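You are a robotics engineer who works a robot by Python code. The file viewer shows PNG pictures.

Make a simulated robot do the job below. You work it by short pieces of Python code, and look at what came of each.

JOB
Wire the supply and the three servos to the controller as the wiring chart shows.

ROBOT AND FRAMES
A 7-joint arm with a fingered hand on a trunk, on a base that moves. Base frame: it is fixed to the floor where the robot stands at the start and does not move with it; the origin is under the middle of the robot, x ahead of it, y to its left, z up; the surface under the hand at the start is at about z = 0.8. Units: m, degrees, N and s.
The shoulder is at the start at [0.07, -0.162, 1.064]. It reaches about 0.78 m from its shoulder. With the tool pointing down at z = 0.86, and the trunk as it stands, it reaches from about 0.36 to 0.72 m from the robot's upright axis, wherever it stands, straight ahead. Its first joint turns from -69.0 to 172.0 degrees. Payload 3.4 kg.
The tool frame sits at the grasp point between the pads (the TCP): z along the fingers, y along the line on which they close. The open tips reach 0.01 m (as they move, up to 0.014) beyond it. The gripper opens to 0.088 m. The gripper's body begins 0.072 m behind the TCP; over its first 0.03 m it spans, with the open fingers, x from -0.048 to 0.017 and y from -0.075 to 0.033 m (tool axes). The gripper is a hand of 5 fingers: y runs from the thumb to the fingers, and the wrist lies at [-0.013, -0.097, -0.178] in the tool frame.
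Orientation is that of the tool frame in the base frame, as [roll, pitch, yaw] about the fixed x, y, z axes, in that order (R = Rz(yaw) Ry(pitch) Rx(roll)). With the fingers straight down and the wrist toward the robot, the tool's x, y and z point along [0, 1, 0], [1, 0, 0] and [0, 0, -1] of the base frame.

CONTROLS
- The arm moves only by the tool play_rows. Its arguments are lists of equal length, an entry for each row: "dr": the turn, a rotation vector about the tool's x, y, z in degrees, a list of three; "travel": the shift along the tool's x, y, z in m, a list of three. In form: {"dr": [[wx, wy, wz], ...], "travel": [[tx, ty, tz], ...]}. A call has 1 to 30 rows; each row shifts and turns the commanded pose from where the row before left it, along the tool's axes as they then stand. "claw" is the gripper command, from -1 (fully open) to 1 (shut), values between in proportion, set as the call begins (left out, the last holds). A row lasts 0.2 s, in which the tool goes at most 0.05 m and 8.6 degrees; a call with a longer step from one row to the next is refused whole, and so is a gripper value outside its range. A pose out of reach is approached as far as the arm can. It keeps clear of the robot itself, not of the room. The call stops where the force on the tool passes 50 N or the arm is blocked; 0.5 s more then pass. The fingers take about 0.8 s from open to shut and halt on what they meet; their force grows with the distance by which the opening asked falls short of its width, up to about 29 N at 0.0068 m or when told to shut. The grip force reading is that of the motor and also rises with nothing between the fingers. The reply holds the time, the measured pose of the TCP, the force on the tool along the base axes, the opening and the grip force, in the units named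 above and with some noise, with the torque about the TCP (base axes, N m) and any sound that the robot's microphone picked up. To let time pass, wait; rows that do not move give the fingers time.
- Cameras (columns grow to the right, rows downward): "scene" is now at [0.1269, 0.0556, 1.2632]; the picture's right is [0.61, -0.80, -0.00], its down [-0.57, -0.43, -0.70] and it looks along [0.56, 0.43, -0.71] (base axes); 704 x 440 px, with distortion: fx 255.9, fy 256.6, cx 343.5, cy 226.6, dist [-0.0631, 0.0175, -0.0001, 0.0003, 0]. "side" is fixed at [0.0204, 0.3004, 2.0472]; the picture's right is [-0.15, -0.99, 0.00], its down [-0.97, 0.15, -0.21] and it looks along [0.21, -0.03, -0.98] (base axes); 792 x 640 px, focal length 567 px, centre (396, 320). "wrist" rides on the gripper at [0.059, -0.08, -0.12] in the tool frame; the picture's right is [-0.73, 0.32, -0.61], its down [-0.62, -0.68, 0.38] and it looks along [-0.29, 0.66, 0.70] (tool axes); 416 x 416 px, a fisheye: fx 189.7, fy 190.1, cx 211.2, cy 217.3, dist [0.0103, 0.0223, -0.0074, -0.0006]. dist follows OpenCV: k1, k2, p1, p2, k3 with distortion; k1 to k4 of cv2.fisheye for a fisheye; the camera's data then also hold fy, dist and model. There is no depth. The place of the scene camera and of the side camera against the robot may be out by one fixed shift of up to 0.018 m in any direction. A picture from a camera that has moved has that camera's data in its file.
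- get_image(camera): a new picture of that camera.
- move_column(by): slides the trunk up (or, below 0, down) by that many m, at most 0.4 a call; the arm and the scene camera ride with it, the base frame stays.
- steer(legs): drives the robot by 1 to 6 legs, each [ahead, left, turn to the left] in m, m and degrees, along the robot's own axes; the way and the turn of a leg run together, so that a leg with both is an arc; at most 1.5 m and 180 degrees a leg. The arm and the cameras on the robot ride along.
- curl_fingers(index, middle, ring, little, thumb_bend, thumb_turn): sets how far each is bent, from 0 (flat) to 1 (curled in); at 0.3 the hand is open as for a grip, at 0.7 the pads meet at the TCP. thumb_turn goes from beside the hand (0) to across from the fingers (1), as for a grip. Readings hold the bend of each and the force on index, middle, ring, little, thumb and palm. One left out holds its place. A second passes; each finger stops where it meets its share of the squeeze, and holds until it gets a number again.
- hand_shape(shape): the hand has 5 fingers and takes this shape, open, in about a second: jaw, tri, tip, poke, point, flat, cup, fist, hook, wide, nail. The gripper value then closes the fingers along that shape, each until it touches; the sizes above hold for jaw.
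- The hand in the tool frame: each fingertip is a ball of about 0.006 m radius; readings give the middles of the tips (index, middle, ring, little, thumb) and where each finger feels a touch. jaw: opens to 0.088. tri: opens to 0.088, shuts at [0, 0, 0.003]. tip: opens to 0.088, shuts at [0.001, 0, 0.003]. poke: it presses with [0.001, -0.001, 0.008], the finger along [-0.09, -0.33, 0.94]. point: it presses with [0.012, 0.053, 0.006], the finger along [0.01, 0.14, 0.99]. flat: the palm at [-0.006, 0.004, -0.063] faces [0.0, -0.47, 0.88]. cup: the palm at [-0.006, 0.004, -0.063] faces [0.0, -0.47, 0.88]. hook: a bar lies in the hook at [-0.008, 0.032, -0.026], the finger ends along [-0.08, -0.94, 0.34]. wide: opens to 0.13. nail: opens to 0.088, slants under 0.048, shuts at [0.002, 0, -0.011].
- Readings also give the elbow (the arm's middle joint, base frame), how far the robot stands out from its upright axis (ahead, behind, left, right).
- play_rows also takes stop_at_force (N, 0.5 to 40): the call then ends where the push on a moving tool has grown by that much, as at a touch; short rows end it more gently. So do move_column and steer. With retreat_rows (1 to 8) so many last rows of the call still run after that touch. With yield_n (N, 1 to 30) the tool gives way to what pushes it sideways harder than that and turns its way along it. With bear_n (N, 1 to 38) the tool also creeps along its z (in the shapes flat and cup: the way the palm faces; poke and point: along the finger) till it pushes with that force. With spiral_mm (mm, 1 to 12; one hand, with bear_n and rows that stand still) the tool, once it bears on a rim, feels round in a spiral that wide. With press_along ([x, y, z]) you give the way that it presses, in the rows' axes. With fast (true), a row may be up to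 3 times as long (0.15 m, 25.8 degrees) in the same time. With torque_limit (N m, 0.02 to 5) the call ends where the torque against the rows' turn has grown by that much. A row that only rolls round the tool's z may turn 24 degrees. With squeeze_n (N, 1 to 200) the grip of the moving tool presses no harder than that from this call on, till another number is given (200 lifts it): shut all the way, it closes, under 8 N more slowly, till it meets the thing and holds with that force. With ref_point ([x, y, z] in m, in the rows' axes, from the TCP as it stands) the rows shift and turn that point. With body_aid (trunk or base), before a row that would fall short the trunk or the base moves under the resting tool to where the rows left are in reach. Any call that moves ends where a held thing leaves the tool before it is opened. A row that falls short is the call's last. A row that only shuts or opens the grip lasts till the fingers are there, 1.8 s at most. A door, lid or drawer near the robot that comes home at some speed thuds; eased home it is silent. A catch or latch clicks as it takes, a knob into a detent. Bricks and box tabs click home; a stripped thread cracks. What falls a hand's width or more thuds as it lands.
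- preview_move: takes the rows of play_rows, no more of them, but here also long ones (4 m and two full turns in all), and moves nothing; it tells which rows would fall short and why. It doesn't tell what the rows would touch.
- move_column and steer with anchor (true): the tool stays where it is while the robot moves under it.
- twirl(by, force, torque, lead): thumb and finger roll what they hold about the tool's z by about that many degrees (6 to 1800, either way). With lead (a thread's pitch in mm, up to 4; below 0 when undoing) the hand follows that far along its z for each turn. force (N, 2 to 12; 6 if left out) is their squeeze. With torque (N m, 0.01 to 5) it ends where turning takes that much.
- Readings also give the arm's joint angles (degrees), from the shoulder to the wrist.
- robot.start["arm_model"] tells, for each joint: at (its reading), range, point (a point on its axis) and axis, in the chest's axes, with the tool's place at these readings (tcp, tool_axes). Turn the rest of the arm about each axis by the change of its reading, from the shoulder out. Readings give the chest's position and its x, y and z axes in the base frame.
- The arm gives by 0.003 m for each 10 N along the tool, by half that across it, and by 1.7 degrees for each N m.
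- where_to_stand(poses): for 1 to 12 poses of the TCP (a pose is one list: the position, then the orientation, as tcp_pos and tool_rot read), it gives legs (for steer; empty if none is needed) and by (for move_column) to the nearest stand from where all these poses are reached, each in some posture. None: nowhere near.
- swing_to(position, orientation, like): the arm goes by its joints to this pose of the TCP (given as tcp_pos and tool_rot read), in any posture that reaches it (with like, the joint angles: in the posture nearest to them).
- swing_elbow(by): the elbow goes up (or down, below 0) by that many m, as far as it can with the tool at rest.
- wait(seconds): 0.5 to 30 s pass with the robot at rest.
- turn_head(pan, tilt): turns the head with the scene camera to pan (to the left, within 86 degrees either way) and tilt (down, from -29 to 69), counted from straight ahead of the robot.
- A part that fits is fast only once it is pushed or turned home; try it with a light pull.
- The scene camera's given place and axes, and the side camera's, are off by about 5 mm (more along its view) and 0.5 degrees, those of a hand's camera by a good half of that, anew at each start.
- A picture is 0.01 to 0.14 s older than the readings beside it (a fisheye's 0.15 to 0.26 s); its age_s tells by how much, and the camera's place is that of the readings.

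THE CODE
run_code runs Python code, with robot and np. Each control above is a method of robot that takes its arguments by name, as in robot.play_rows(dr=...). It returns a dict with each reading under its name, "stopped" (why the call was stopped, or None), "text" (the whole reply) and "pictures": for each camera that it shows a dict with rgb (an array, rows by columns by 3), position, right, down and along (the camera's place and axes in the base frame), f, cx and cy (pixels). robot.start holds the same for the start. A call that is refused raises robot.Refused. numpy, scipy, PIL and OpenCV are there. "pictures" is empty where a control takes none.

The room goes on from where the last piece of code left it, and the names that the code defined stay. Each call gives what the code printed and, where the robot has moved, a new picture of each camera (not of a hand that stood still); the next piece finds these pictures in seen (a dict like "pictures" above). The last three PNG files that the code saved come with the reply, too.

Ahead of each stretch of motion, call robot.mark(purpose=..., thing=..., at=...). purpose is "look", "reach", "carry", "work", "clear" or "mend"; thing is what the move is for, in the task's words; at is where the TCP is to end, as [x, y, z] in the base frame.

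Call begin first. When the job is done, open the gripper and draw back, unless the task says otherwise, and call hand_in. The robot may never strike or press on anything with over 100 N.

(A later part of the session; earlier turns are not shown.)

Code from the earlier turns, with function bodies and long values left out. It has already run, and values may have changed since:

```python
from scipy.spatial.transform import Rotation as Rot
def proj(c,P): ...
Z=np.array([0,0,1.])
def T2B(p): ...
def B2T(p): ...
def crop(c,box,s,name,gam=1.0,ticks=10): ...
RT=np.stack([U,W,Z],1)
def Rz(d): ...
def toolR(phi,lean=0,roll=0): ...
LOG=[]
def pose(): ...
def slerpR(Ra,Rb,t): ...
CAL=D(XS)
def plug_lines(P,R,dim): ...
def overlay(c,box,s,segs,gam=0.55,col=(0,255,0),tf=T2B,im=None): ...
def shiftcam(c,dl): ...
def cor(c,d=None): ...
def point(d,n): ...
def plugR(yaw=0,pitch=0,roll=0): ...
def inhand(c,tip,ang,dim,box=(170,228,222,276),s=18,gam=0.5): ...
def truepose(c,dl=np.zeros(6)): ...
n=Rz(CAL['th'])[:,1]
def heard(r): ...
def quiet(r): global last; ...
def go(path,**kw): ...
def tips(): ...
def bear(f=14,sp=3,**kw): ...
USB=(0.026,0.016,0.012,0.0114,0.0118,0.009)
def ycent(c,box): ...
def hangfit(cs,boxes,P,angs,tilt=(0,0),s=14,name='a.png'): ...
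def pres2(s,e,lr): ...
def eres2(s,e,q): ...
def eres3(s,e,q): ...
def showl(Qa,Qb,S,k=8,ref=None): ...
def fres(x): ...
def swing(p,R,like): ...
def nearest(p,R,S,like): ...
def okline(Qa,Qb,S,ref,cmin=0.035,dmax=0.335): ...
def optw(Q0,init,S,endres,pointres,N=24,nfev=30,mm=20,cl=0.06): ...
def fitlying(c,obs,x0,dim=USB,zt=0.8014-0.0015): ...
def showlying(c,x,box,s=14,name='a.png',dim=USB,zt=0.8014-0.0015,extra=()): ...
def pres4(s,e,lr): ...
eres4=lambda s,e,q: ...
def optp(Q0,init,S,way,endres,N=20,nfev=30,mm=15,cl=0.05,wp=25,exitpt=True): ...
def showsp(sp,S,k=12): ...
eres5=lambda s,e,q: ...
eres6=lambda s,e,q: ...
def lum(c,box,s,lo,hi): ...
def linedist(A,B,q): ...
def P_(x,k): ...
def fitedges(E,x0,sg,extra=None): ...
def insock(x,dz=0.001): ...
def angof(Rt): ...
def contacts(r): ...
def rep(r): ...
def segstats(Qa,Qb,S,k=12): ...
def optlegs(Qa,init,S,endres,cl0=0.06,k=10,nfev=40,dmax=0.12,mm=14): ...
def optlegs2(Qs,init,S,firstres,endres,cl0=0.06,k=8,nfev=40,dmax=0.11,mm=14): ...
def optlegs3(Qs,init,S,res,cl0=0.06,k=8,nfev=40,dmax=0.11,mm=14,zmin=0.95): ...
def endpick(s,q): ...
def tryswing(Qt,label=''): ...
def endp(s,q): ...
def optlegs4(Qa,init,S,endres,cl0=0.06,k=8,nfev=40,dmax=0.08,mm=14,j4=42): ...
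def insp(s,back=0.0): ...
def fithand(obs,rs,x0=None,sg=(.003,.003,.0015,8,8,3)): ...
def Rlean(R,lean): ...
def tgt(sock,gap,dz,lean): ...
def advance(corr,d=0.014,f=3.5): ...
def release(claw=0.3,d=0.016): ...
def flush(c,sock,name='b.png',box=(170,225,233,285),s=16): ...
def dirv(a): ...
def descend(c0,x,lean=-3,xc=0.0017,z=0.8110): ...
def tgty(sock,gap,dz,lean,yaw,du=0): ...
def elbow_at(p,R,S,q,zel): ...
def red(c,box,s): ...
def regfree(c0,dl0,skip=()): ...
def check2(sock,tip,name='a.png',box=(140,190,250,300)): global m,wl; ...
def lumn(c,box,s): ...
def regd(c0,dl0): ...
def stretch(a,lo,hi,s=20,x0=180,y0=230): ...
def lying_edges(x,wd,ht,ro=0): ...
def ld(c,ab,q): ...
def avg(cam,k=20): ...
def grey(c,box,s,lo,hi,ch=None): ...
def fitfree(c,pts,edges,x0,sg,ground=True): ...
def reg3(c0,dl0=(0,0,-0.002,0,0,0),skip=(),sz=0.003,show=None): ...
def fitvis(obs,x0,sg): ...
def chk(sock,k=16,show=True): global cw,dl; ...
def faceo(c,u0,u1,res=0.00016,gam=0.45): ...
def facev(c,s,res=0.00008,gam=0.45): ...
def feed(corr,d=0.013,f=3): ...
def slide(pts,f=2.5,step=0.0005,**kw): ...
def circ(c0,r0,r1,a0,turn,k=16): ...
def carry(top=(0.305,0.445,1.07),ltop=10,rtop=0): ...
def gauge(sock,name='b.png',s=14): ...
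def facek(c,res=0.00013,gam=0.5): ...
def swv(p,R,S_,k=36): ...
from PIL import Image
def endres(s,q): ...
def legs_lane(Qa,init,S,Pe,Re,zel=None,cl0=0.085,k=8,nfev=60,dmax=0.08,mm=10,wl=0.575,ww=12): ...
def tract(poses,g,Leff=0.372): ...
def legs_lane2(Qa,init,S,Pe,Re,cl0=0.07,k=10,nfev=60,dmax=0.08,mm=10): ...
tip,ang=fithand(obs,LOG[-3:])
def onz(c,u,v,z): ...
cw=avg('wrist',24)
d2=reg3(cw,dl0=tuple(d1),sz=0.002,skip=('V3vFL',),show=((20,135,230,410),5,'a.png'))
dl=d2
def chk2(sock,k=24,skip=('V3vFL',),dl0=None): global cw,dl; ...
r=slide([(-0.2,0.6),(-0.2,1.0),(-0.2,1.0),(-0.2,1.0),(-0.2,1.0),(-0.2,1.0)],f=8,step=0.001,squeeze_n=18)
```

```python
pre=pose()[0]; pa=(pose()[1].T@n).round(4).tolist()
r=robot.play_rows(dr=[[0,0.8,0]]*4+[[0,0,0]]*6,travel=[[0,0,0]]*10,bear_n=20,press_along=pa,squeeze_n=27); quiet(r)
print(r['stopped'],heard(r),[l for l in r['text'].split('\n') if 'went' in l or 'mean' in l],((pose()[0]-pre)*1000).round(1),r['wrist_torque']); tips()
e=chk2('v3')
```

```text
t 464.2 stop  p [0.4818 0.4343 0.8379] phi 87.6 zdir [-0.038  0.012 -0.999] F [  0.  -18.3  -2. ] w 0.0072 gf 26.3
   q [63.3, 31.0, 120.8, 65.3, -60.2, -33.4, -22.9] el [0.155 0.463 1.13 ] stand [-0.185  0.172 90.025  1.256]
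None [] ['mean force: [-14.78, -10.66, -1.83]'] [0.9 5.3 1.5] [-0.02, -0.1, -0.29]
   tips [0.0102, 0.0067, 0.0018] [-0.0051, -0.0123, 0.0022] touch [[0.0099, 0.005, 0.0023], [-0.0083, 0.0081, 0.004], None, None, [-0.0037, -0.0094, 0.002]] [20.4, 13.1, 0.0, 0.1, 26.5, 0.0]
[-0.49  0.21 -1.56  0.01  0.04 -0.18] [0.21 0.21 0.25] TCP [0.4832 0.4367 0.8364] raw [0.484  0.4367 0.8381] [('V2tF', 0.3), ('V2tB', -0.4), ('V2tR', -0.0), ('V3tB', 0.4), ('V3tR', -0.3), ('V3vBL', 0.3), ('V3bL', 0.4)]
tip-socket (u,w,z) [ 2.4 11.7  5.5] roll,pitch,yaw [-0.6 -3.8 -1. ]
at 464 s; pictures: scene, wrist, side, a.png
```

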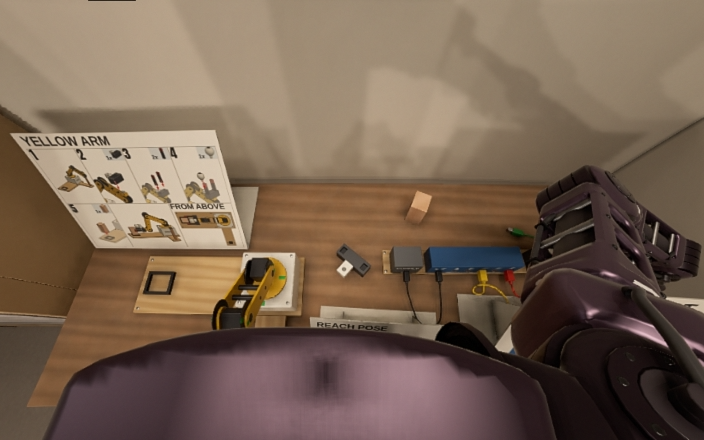

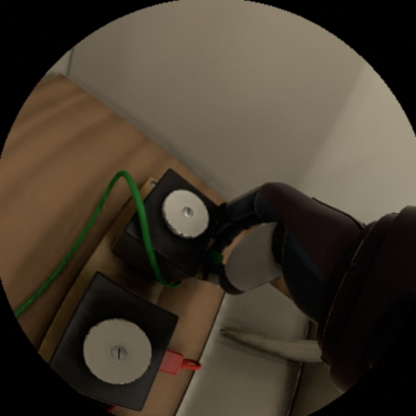

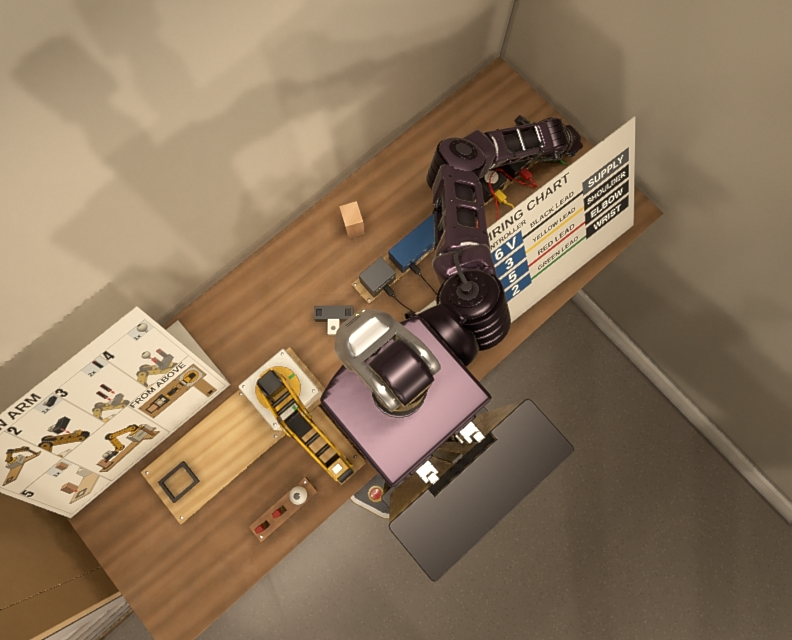

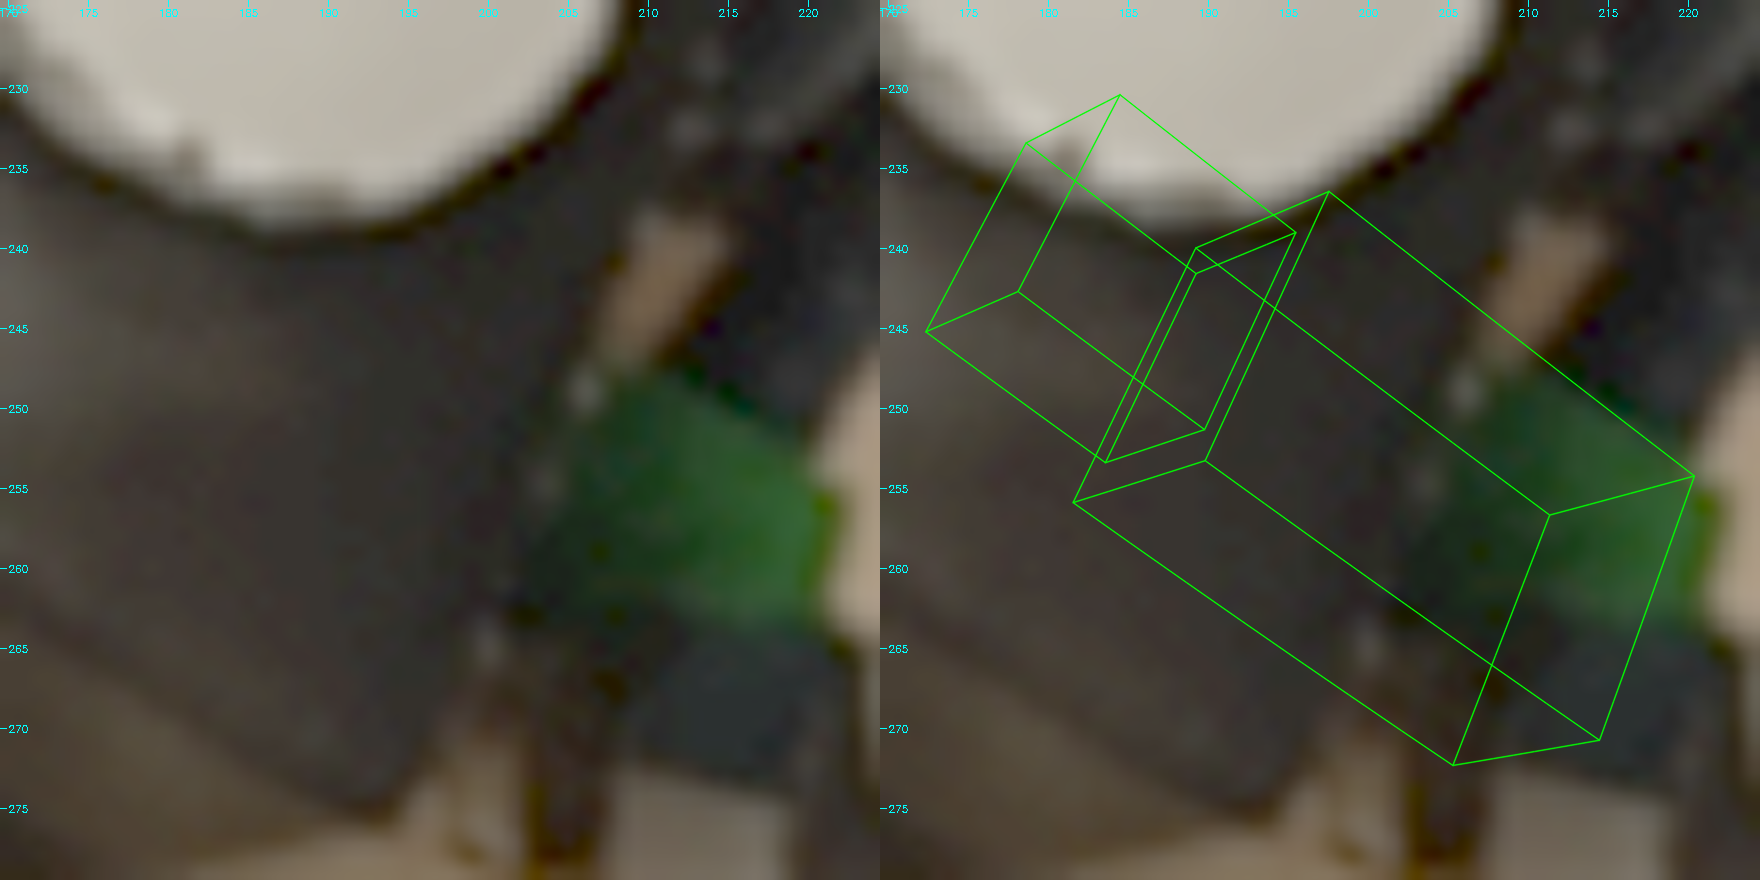

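```python
pre=pose()[0]; pa=(pose()[1].T@n).round(4).tolist()
r=robot.play_rows(dr=[[0,0.6,0]]*2+[[0,0,0]]*4,travel=[[0,0,0.0004]]*2+[[0,0,0]]*4,bear_n=21,press_along=pa,squeeze_n=27); quiet(r)
print(r['stopped'],heard(r),[l for l in r['text'].split('\n') if 'went' in l or 'mean' in l],((pose()[0]-pre)*1000).round(1),r['wrist_torque']); tips()
e=chk2('v3'); gauge('v3')
```

```text
t 465.6 stop  p [0.4816 0.4362 0.8373] phi 87.2 zdir [-0.04   0.035 -0.999] F [ -0.5 -20.4  -1.6] w 0.0072 gf 26.6
   q [63.4, 31.2, 121.2, 65.6, -58.5, -33.8, -23.9] el [0.155 0.465 1.13 ] stand [-0.185  0.172 90.025  1.256]
None [] ['mean force: [-17.01, -11.01, -1.51]'] [-0.2  1.9 -0.6] [0.02, -0.18, -0.36]
   tips [0.0102, 0.0067, 0.0018] [-0.0051, -0.0123, 0.0022] touch [[0.0093, 0.0043, 0.0015], [-0.0075, 0.0084, 0.0046], None, None, [-0.005, -0.009, 0.0019]] [26.1, 12.8, 0.0, 0.0, 26.6, 0.0]
[-1.48  1.57 -2.08  0.04 -0.28 -0.01] [0.31 0.19 0.23] TCP [0.483  0.4379 0.8358] raw [0.4839 0.4362 0.8376] [('V2tF', 0.0), ('V2tB', 0.1), ('V2tR', 0.2), ('V3tB', 0.3), ('V3tL', -1.0), ('V3tR', 0.3), ('V3vBL', 0.5), ('V3bL', 0.4)]
tip-socket (u,w,z) [ 2.3 12.9  5.5] roll,pitch,yaw [-0.9 -5.1 -1.2]
at 466 s; pictures: scene, wrist, side, a.png, b.png
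```

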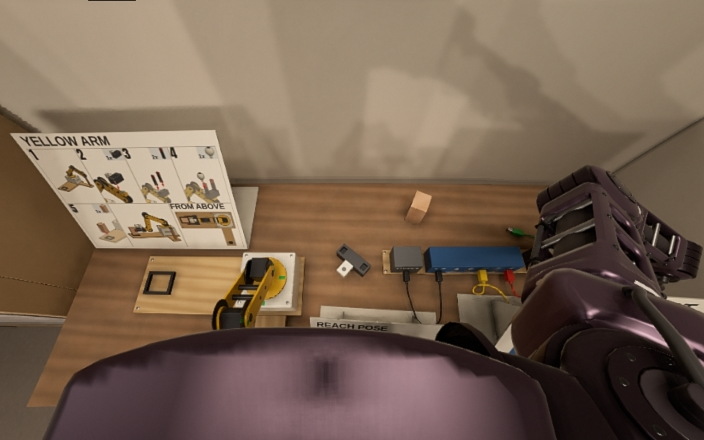

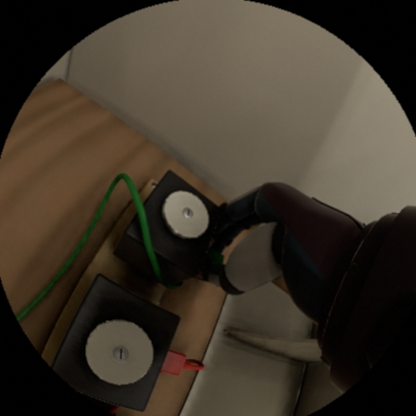

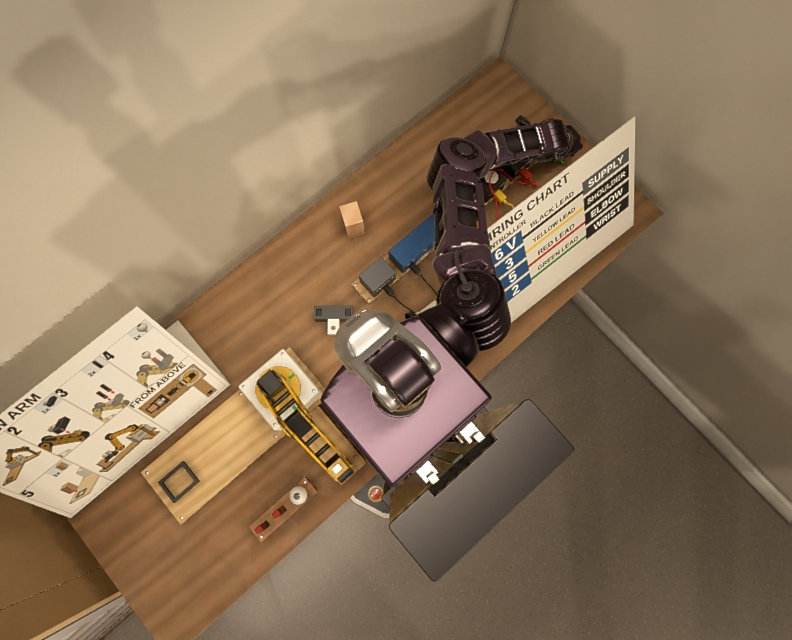

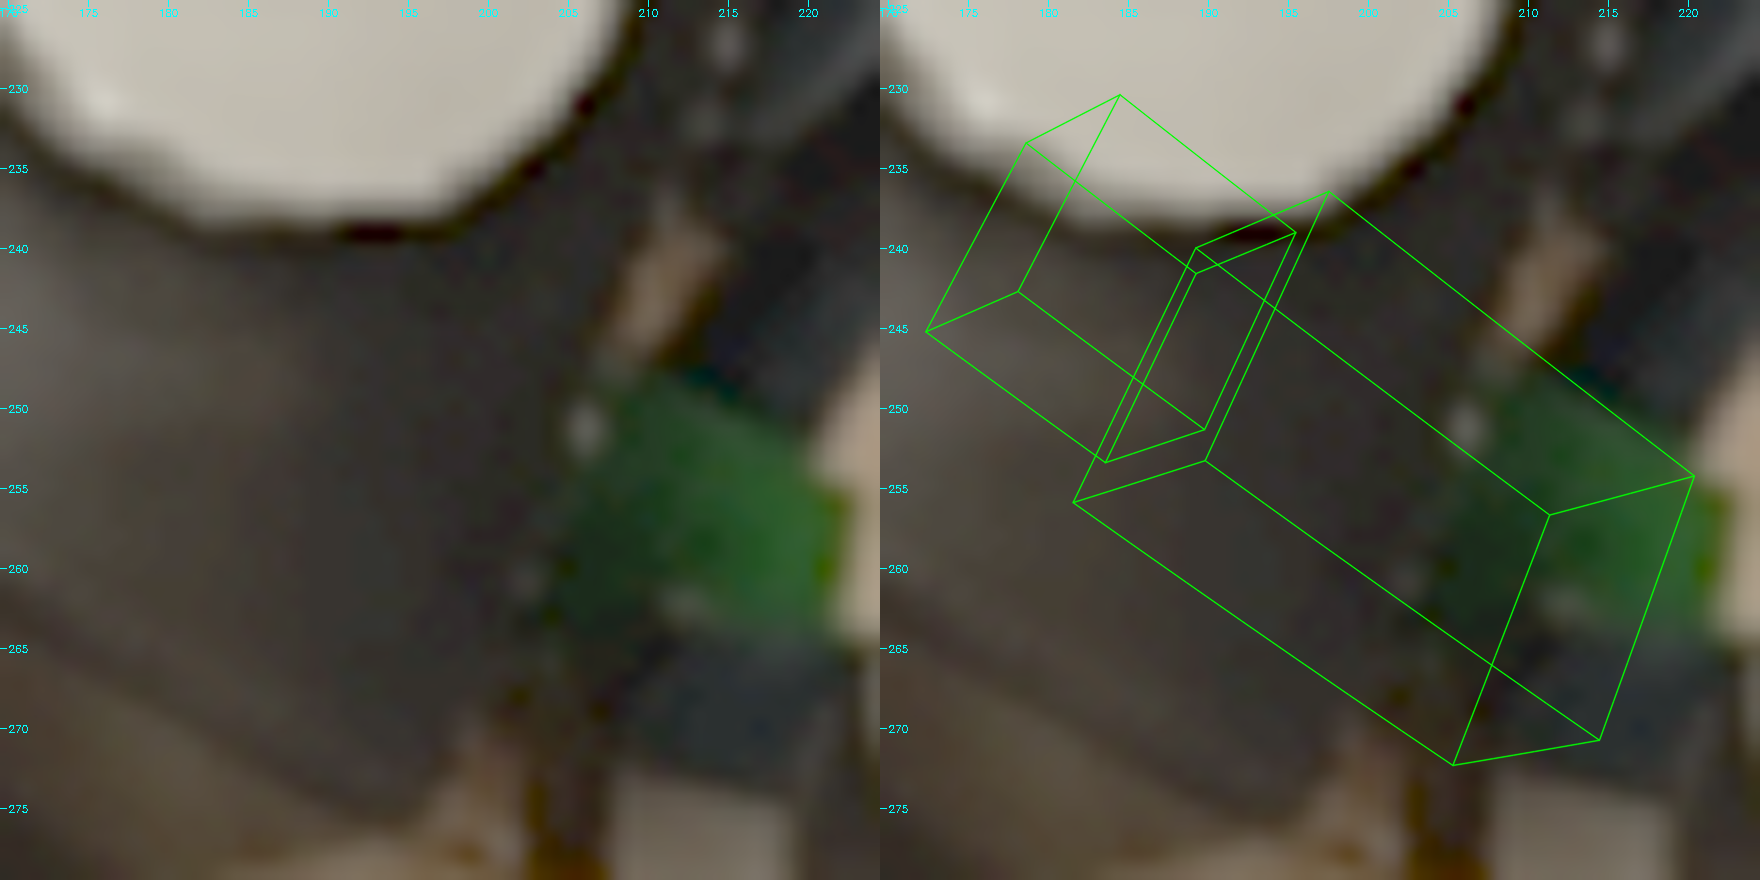

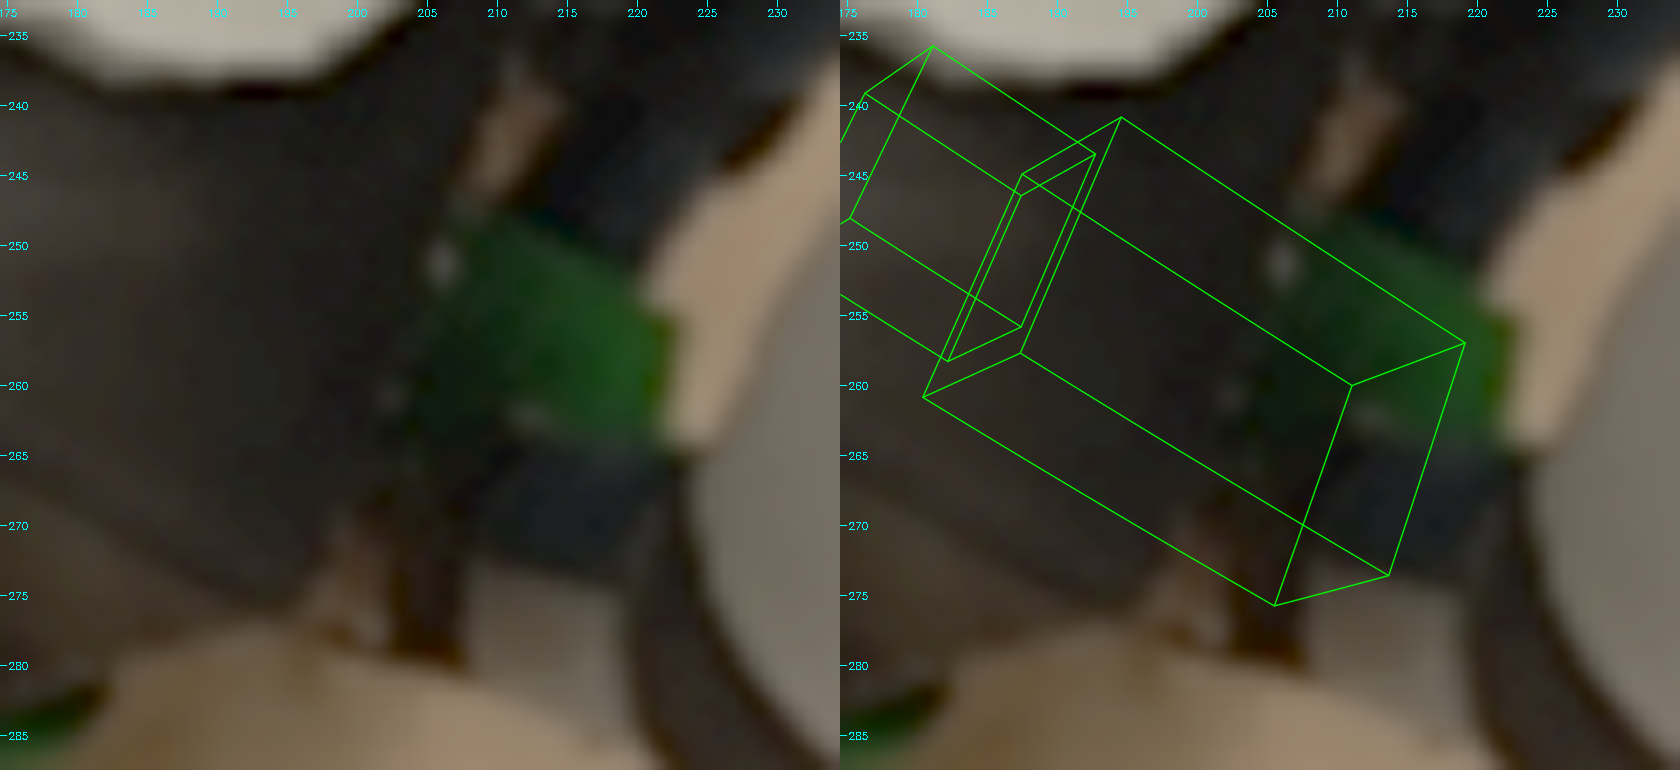

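```python
for i,r_ in enumerate(LOG):
    if r_.get('wrist_force') is None: continue
    F=B2T(np.array(r_['wrist_force'])); 
    if F[1]<-11 or 'snap' in r_['text']:
        p=B2T(r_['tcp_pos']); R=RT.T@Rot.from_euler('xyz',r_['tool_rot'],degrees=True).as_matrix(); T=B2T(np.array(r_['wrist_torque']))
        print(r_['clock'],'SNAP' if 'snap' in r_['text'] else '    ',p.round(4),'phi %.0f lean %.1f'%(np.degrees(np.arctan2(R[1,0],R[0,0])),-np.degrees(R[1,2])),'F',F.round(1),'T',T.round(2),'ix',r_['fingertips'][0],'th',r_['fingertips'][4],[r_['finger forces'][k] for k in (0,1,4)])
```

```text
58.3 SNAP [0.0518 0.4279 0.8378] phi 90 lean 1.0 F [-0.9 -3.5  0.8] T [ 0.02  0.02 -0.01] ix [0.0013, 0.0098, 0.0027] th [0.0, -0.0094, 0.0018] [24.7, 0.0, 25.8]
61.1      [0.0523 0.4315 0.8378] phi 90 lean 1.3 F [ -1.7 -14.5   1.7] T [-0.03  0.04 -0.02] ix [0.0013, 0.0098, 0.0027] th [-0.0015, -0.0092, 0.0022] [23.0, 0.0, 26.2]
136.4 SNAP [-0.0246  0.4303  0.837 ] phi 89 lean 2.1 F [-0.8 -5.4  0.9] T [-0.    0.01  0.01] ix [0.0006, 0.0089, 0.0037] th [-0.0002, -0.0095, 0.0023] [25.3, 0.0, 25.6]
136.4 SNAP [-0.0246  0.4303  0.837 ] phi 89 lean 2.1 F [-0.8 -5.4  0.9] T [-0.    0.01  0.01] ix [0.0006, 0.0089, 0.0037] th [-0.0002, -0.0095, 0.0023] [25.3, 0.0, 25.6]
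265.8      [0.1631 0.4245 0.8357] phi 88 lean 1.8 F [ -0.1 -15.3   1.8] T [-0.05 -0.08 -0.08] ix [0.0098, 0.0085, 0.0044] th [0.0004, -0.013, 0.0017] [13.7, 25.4, 25.4]
268.1      [0.1633 0.4257 0.8378] phi 85 lean 1.9 F [  3.  -15.3   1.6] T [-0.05 -0.   -0.08] ix [0.0089, 0.008, 0.0045] th [-0.0019, -0.0112, 0.0035] [9.7, 20.4, 13.8]
281.6 SNAP [0.1579 0.4393 0.8369] phi 87 lean -4.5 F [ -2.6 -13.7   2.3] T [0.01 0.05 0.02] ix [0.0055, 0.0097, 0.0033] th [-0.0009, -0.0121, 0.0023] [14.3, 12.9, 25.7]
311.3      [0.3156 0.4366 0.8362] phi 89 lean 2.6 F [ -0.2 -17.4  -0.9] T [ 0.22 -0.   -0.21] ix [0.0067, 0.0092, 0.0017] th [-0.0019, -0.0134, 0.0019] [20.2, 12.5, 23.4]
312.9 SNAP [0.3168 0.4369 0.8367] phi 89 lean -1.7 F [  0.5 -16.8  -1.1] T [ 0.05  0.04 -0.13] ix [0.0071, 0.0093, 0.002] th [-0.0019, -0.0134, 0.0019] [15.4, 13.2, 23.1]
379.0      [0.397  0.4359 0.8358] phi 87 lean -6.3 F [ -1.6 -13.2   1.1] T [-0.01  0.02  0.04] ix [0.0057, 0.0101, 0.0035] th [-0.0042, -0.0115, 0.0027] [13.3, 13.3, 29.5]
380.4 SNAP [0.397  0.4436 0.8361] phi 88 lean -6.4 F [ -5.2 -15.7   1.5] T [-0.04  0.01  0.15] ix [0.0009, 0.0101, 0.0028] th [-0.0026, -0.0115, 0.002] [14.0, 13.3, 30.2]
410.0      [0.2244 0.437  0.8383] phi 89 lean 1.7 F [  1.8 -17.2  -1. ] T [-0.04 -0.1   0.05] ix [0.0031, 0.011, 0.0023] th [-0.0052, -0.0101, 0.001] [12.3, 14.0, 26.1]
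411.2 SNAP [0.2234 0.4389 0.8378] phi 88 lean -1.7 F [  1.5 -18.9  -2.1] T [ 0.1   0.03 -0.26] ix [0.0068, 0.0098, 0.0026] th [-0.0052, -0.0101, 0.001] [25.6, 14.3, 27.1]
464.2      [0.4818 0.4343 0.8379] phi 88 lean -0.7 F [  0.  -18.3  -2. ] T [ 0.07 -0.07 -0.29] ix [0.0102, 0.0067, 0.0018] th [-0.0051, -0.0123, 0.0022] [20.4, 13.1, 26.5]
465.6      [0.4816 0.4362 0.8373] phi 87 lean -2.0 F [ -0.5 -20.4  -1.6] T [ 0.16 -0.08 -0.36] ix [0.0102, 0.0067, 0.0018] th [-0.0051, -0.0123, 0.0022] [26.1, 12.8, 26.6]
at 466 s; pictures: none, as the robot has not moved
```

```python
print(LOG[-1]['text']); print('-----'); print([l for r_ in LOG[-4:] for l in r_['text'].split('\n') if 'heard' in l.lower() or 'sound' in l.lower()])
g=robot.get_image(camera='wrist'); print(g['text'][:600])
c_=shiftcam(cor(cw),dl); ims=[]
for sock in ('v2','v3'):
    P_k=point(CAL,sock)-n*0.0143; q_=proj(c_,T2B(P_k)[None])[0].astype(int); bx=np.array([q_[0]-20,q_[1]-25,q_[0]+35,q_[1]+30])
    ims.append(overlay(c_,bx,16,plug_lines(P_k,Rz(90+CAL['th']),USB),gam=0.4))
Image.fromarray(np.hstack(ims)).save('a.png')
cs=avg('side',16); crop(cs,(510,115,600,190),16,'b.png',gam=0.5,ticks=5)
```

```text
clock: 465.6
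tcp_pos: [0.6261, -0.174, 0.8373]
tool_rot: [-177.6, -1.9, 29.5]
wrist_force: [-17.5, -10.5, -1.6]
mean force: [-17.01, -11.01, -1.51]
wrist_torque: [0.02, -0.18, -0.36]
width: 0.0072
finger_force: 26.6
shape: tri
bend: [0.7, 0.67, 1.0, 1.0, 0.64, 1.0]
finger forces: [26.1, 12.8, 0.0, 0.0, 26.6, 0.0]
fingertips: [[0.0102, 0.0067, 0.0018], [-0.0064, 0.0104, 0.003], [-0.0211, -0.0035, -0.055], [-0.0312, -0.0055, -0.0581], [-0.0051, -0.0123, 0.0022]]
touch: [[0.0093, 0.0043, 0.0015], [-0.0075, 0.0084, 0.0046], -, -, [-0.005, -0.009, 0.0019]]
joint angles: [63.4, 31.2, 121.2, 65.6, -58.5, -33.8, -23.9]
elbow: [0.476, 0.1175, 1.1298]
joints allow a turn about the tool's z of: [10.0, -80.0]
trunk travel left (down, up): [-0.742, 0.198]
robot x, y, heading: [0.0507, 0.2539, 32.5]
stands out: [0.35, 0.261, 0.261, 0.715]
chest position: [0.0466, 0.2488, 1.2558]
chest axes: [[0.845, 0.5347, 0.0034], [-0.5348, 0.845, 0.0027], [-0.0015, -0.0041, 1.0]]
head pan, tilt: [0.0, 65.9]
stops so far: 1
-----
[]
taken
at 466 s; pictures: a.png, b.png
```

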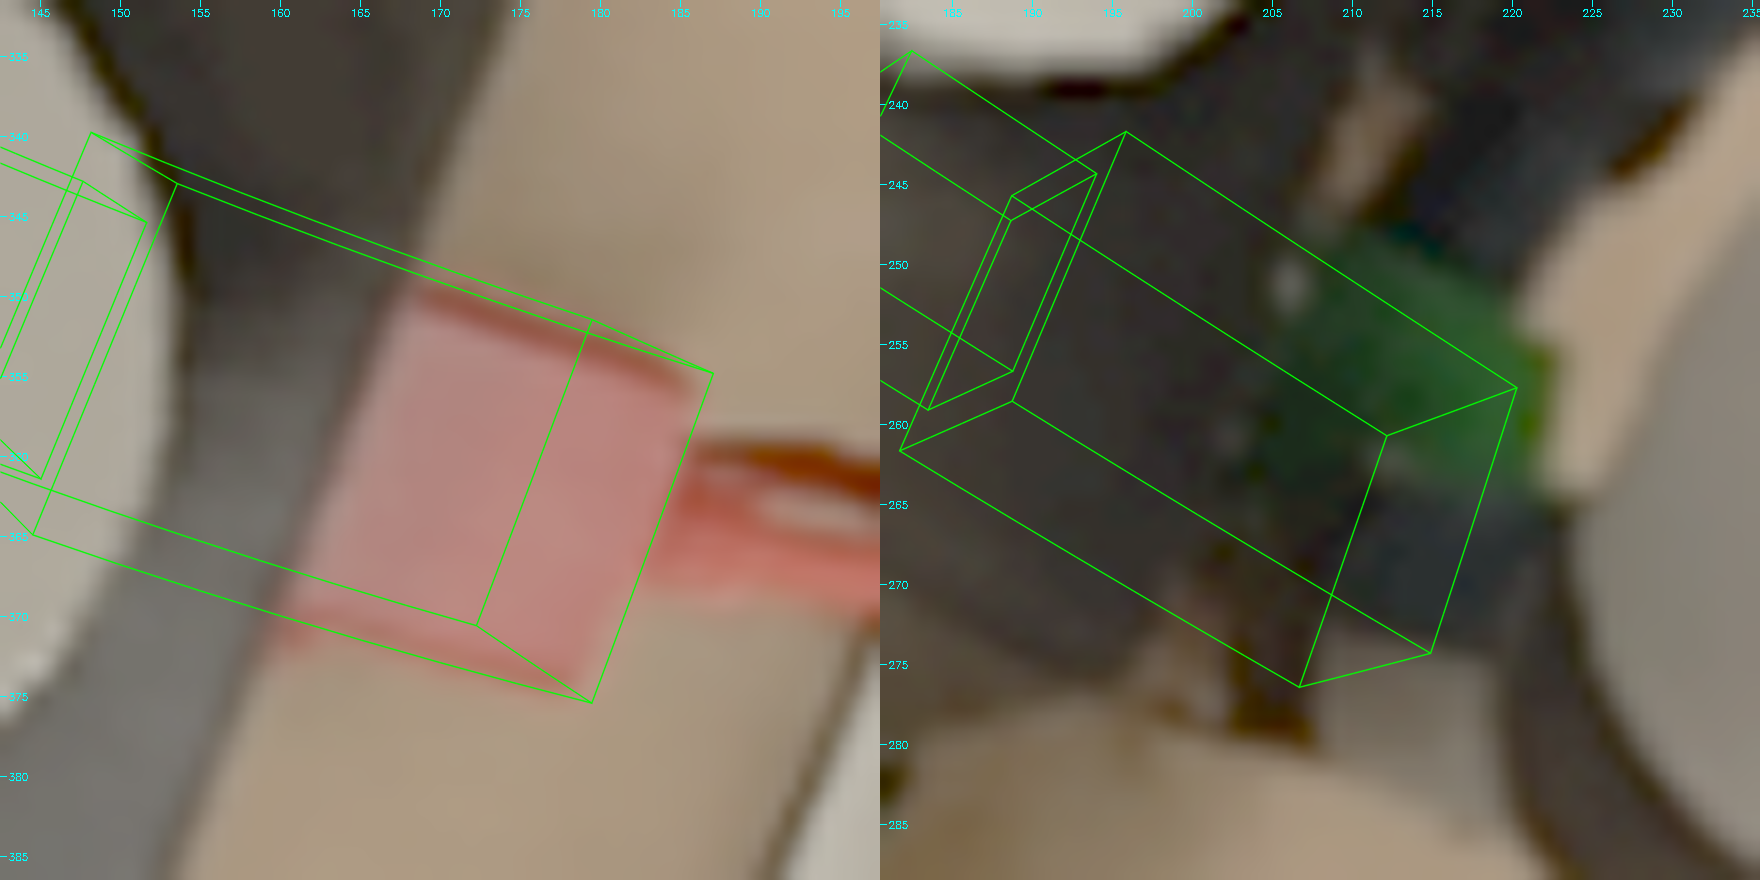

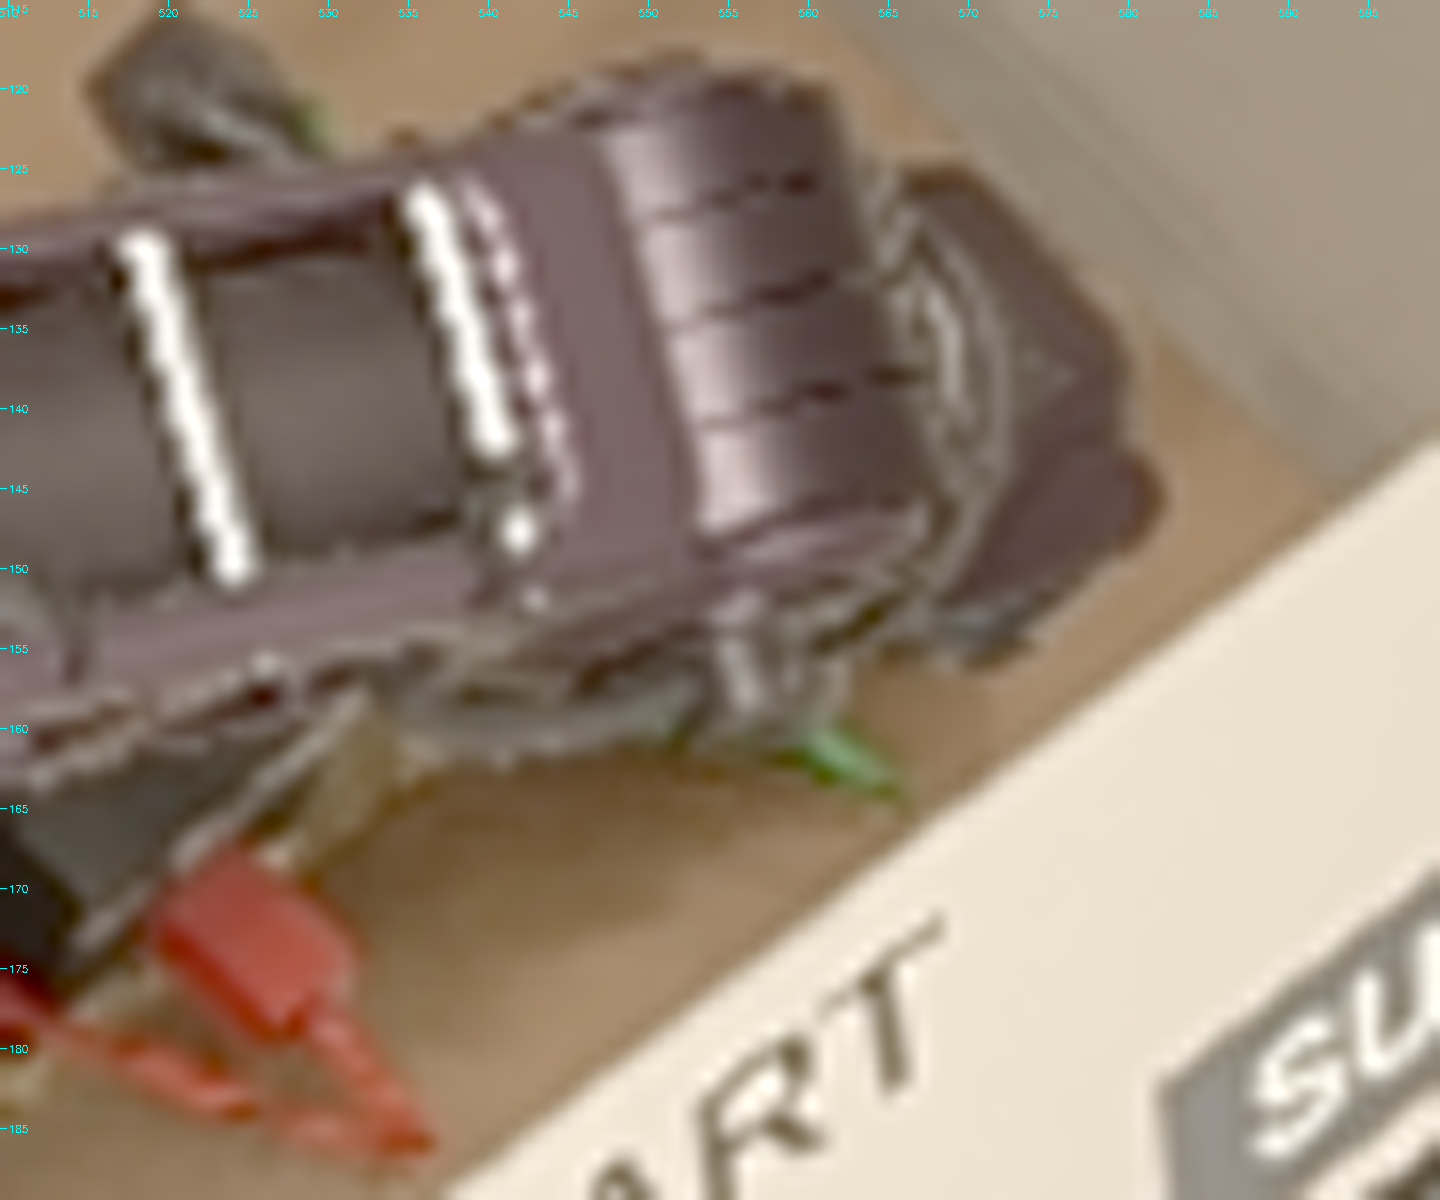

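```python
robot.mark(purpose='mend',thing='green lead plug not yet home in the WRIST servo',at=T2B(pose()[0]-n*0.007).tolist())
r=bear(2,0,k=6,squeeze_n=12)
print(B2T(np.array(r['wrist_force'])).round(1))
e=chk2('v3'); gauge('v3')
```

```text
t 467.1 stop  p [0.4804 0.4365 0.8357] phi 88.4 zdir [-0.044  0.038 -0.998] F [ 0.9 -0.8  2.8] w 0.0102 gf 12.0
   q [63.0, 31.2, 121.0, 66.5, -55.7, -35.3, -26.8] el [0.154 0.465 1.13 ] stand [-0.187  0.177 90.063  1.256]
    None [] ['mean force: [-4.84, -4.9, 1.48]'] [-1.2  0.3 -1.6] [-0.02, -0.04, -0.02]
   tips [0.0065, 0.0093, 0.0029] [-0.0051, -0.0123, 0.0022] touch [[0.0056, 0.007, 0.0037], [-0.008, 0.0079, 0.003], None, None, [-0.0038, -0.0082, 0.0022]] [6.6, 5.7, 0.1, 0.0, 11.1, 0.1]
[ 0.9 -0.8  2.8]
[-0.56  2.02 -0.97 -0.02  0.1  -0.54] [0.23 0.2  0.25] TCP [0.4816 0.4386 0.8367] raw [0.4829 0.4373 0.8378] [('V2tF', 0.4), ('V2tB', -0.6), ('V2tR', -0.0), ('V3tB', 0.4), ('V3tL', -0.2), ('V3tR', -0.5), ('V3vBL', 0.1), ('V3bL', 0.4)]
tip-socket (u,w,z) [ 0.7 13.7  6.5] roll,pitch,yaw [-0.2 -5.3 -0.7]
at 467 s; pictures: scene, wrist, side, a.png, b.png
```

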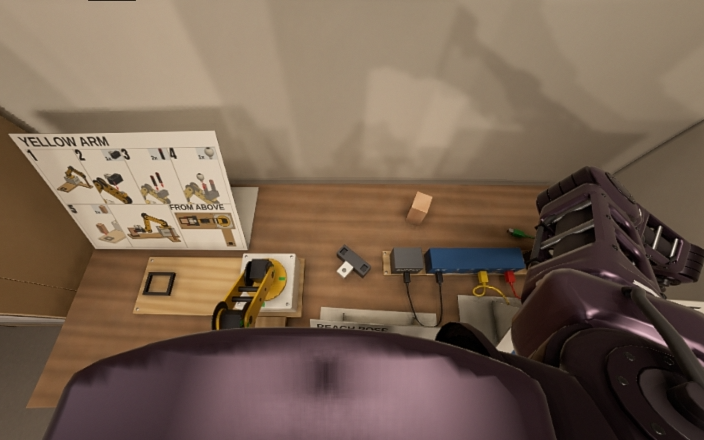

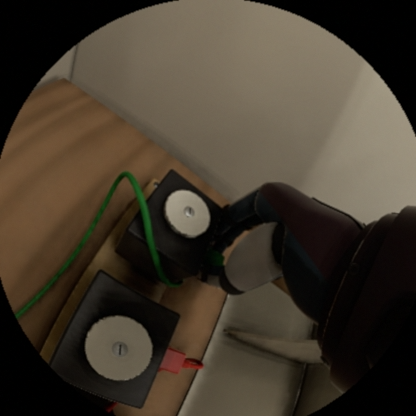

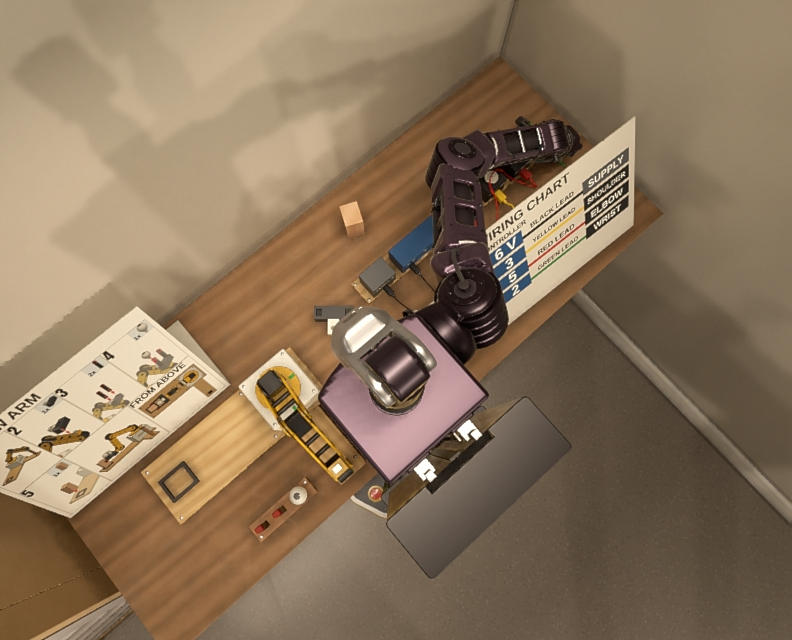

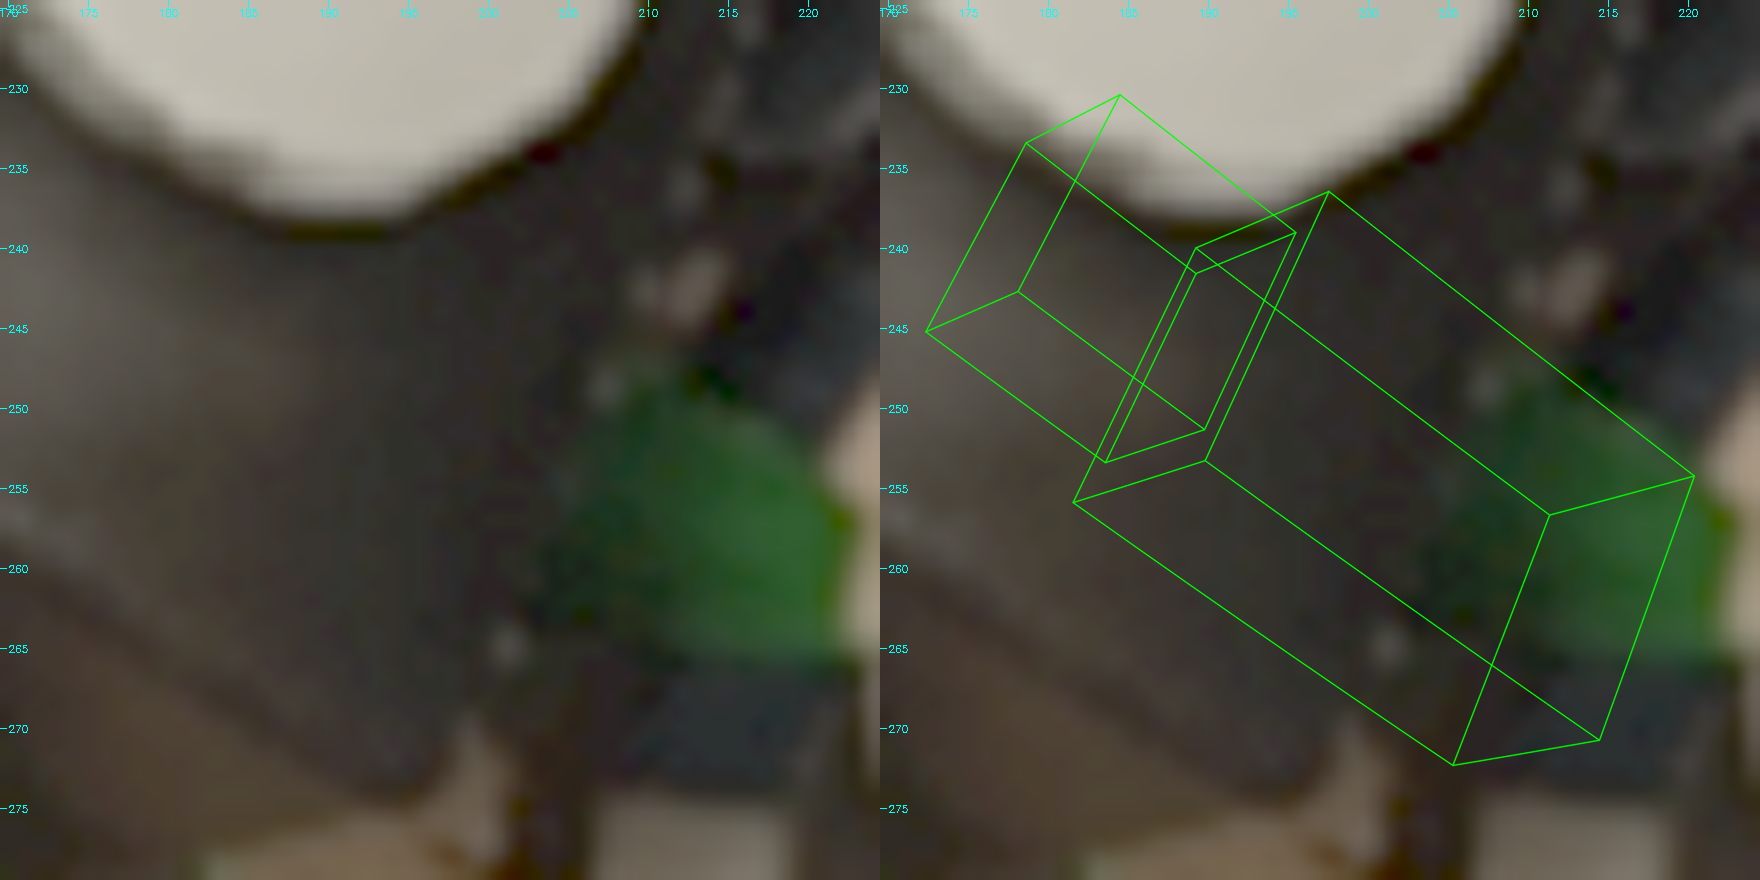

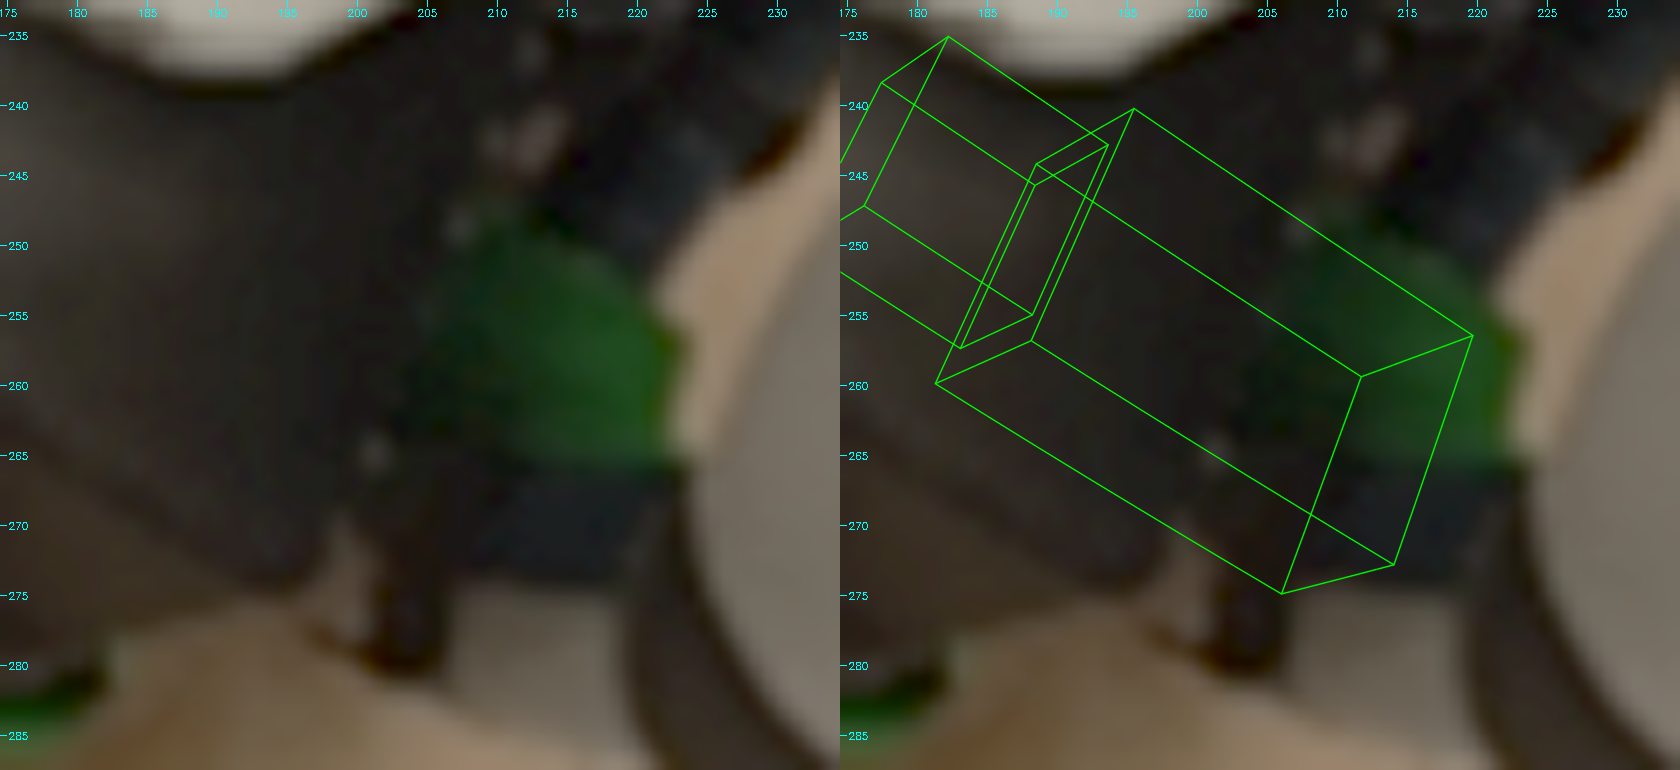

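```python
p,R=pose(); R2=toolR(90,-4,2)
r=go([(p,R),(p,R),(p-n*0.002,slerpR(R,R2,0.35)),(p-n*0.0045,slerpR(R,R2,0.75)),(p-n*0.006,R2)],claw=0.45); tips()
e=chk2('v3'); gauge('v3')
```

```text
t 469.1 stop  p [0.4799 0.4307 0.8347] phi 89.6 zdir [-0.036  0.072 -0.997] F [-0.3 -0.6  0.3] w 0.0255 gf 0.1
   q [61.6, 31.0, 121.1, 68.8, -47.7, -37.9, -33.6] el [0.154 0.463 1.12 ] stand [-0.186  0.178 90.046  1.256]
   tips [0.0071, 0.0185, 0.0034] [-0.0015, -0.0188, 0.002] touch None [0.0, 0.1, 0.1, 0.0, 0.0, 0.1]
[-0.73  0.79 -2.3   0.04 -0.13 -0.04] [0.22 0.2  0.21] TCP [0.481  0.4323 0.8339] raw [0.4815 0.4315 0.8361] [('V2tF', -0.0), ('V2tB', 0.1), ('V2tR', 0.1), ('V3tF', 0.1), ('V3tB', 0.2), ('V3tL', -0.4), ('V3tR', 0.1), ('V3vBL', 0.5), ('V3bL', 0.3)]
tip-socket (u,w,z) [-0.9  7.3  4.7] roll,pitch,yaw [-0.9 -7.3  1.2]
at 469 s; pictures: scene, wrist, side, a.png, b.png
```

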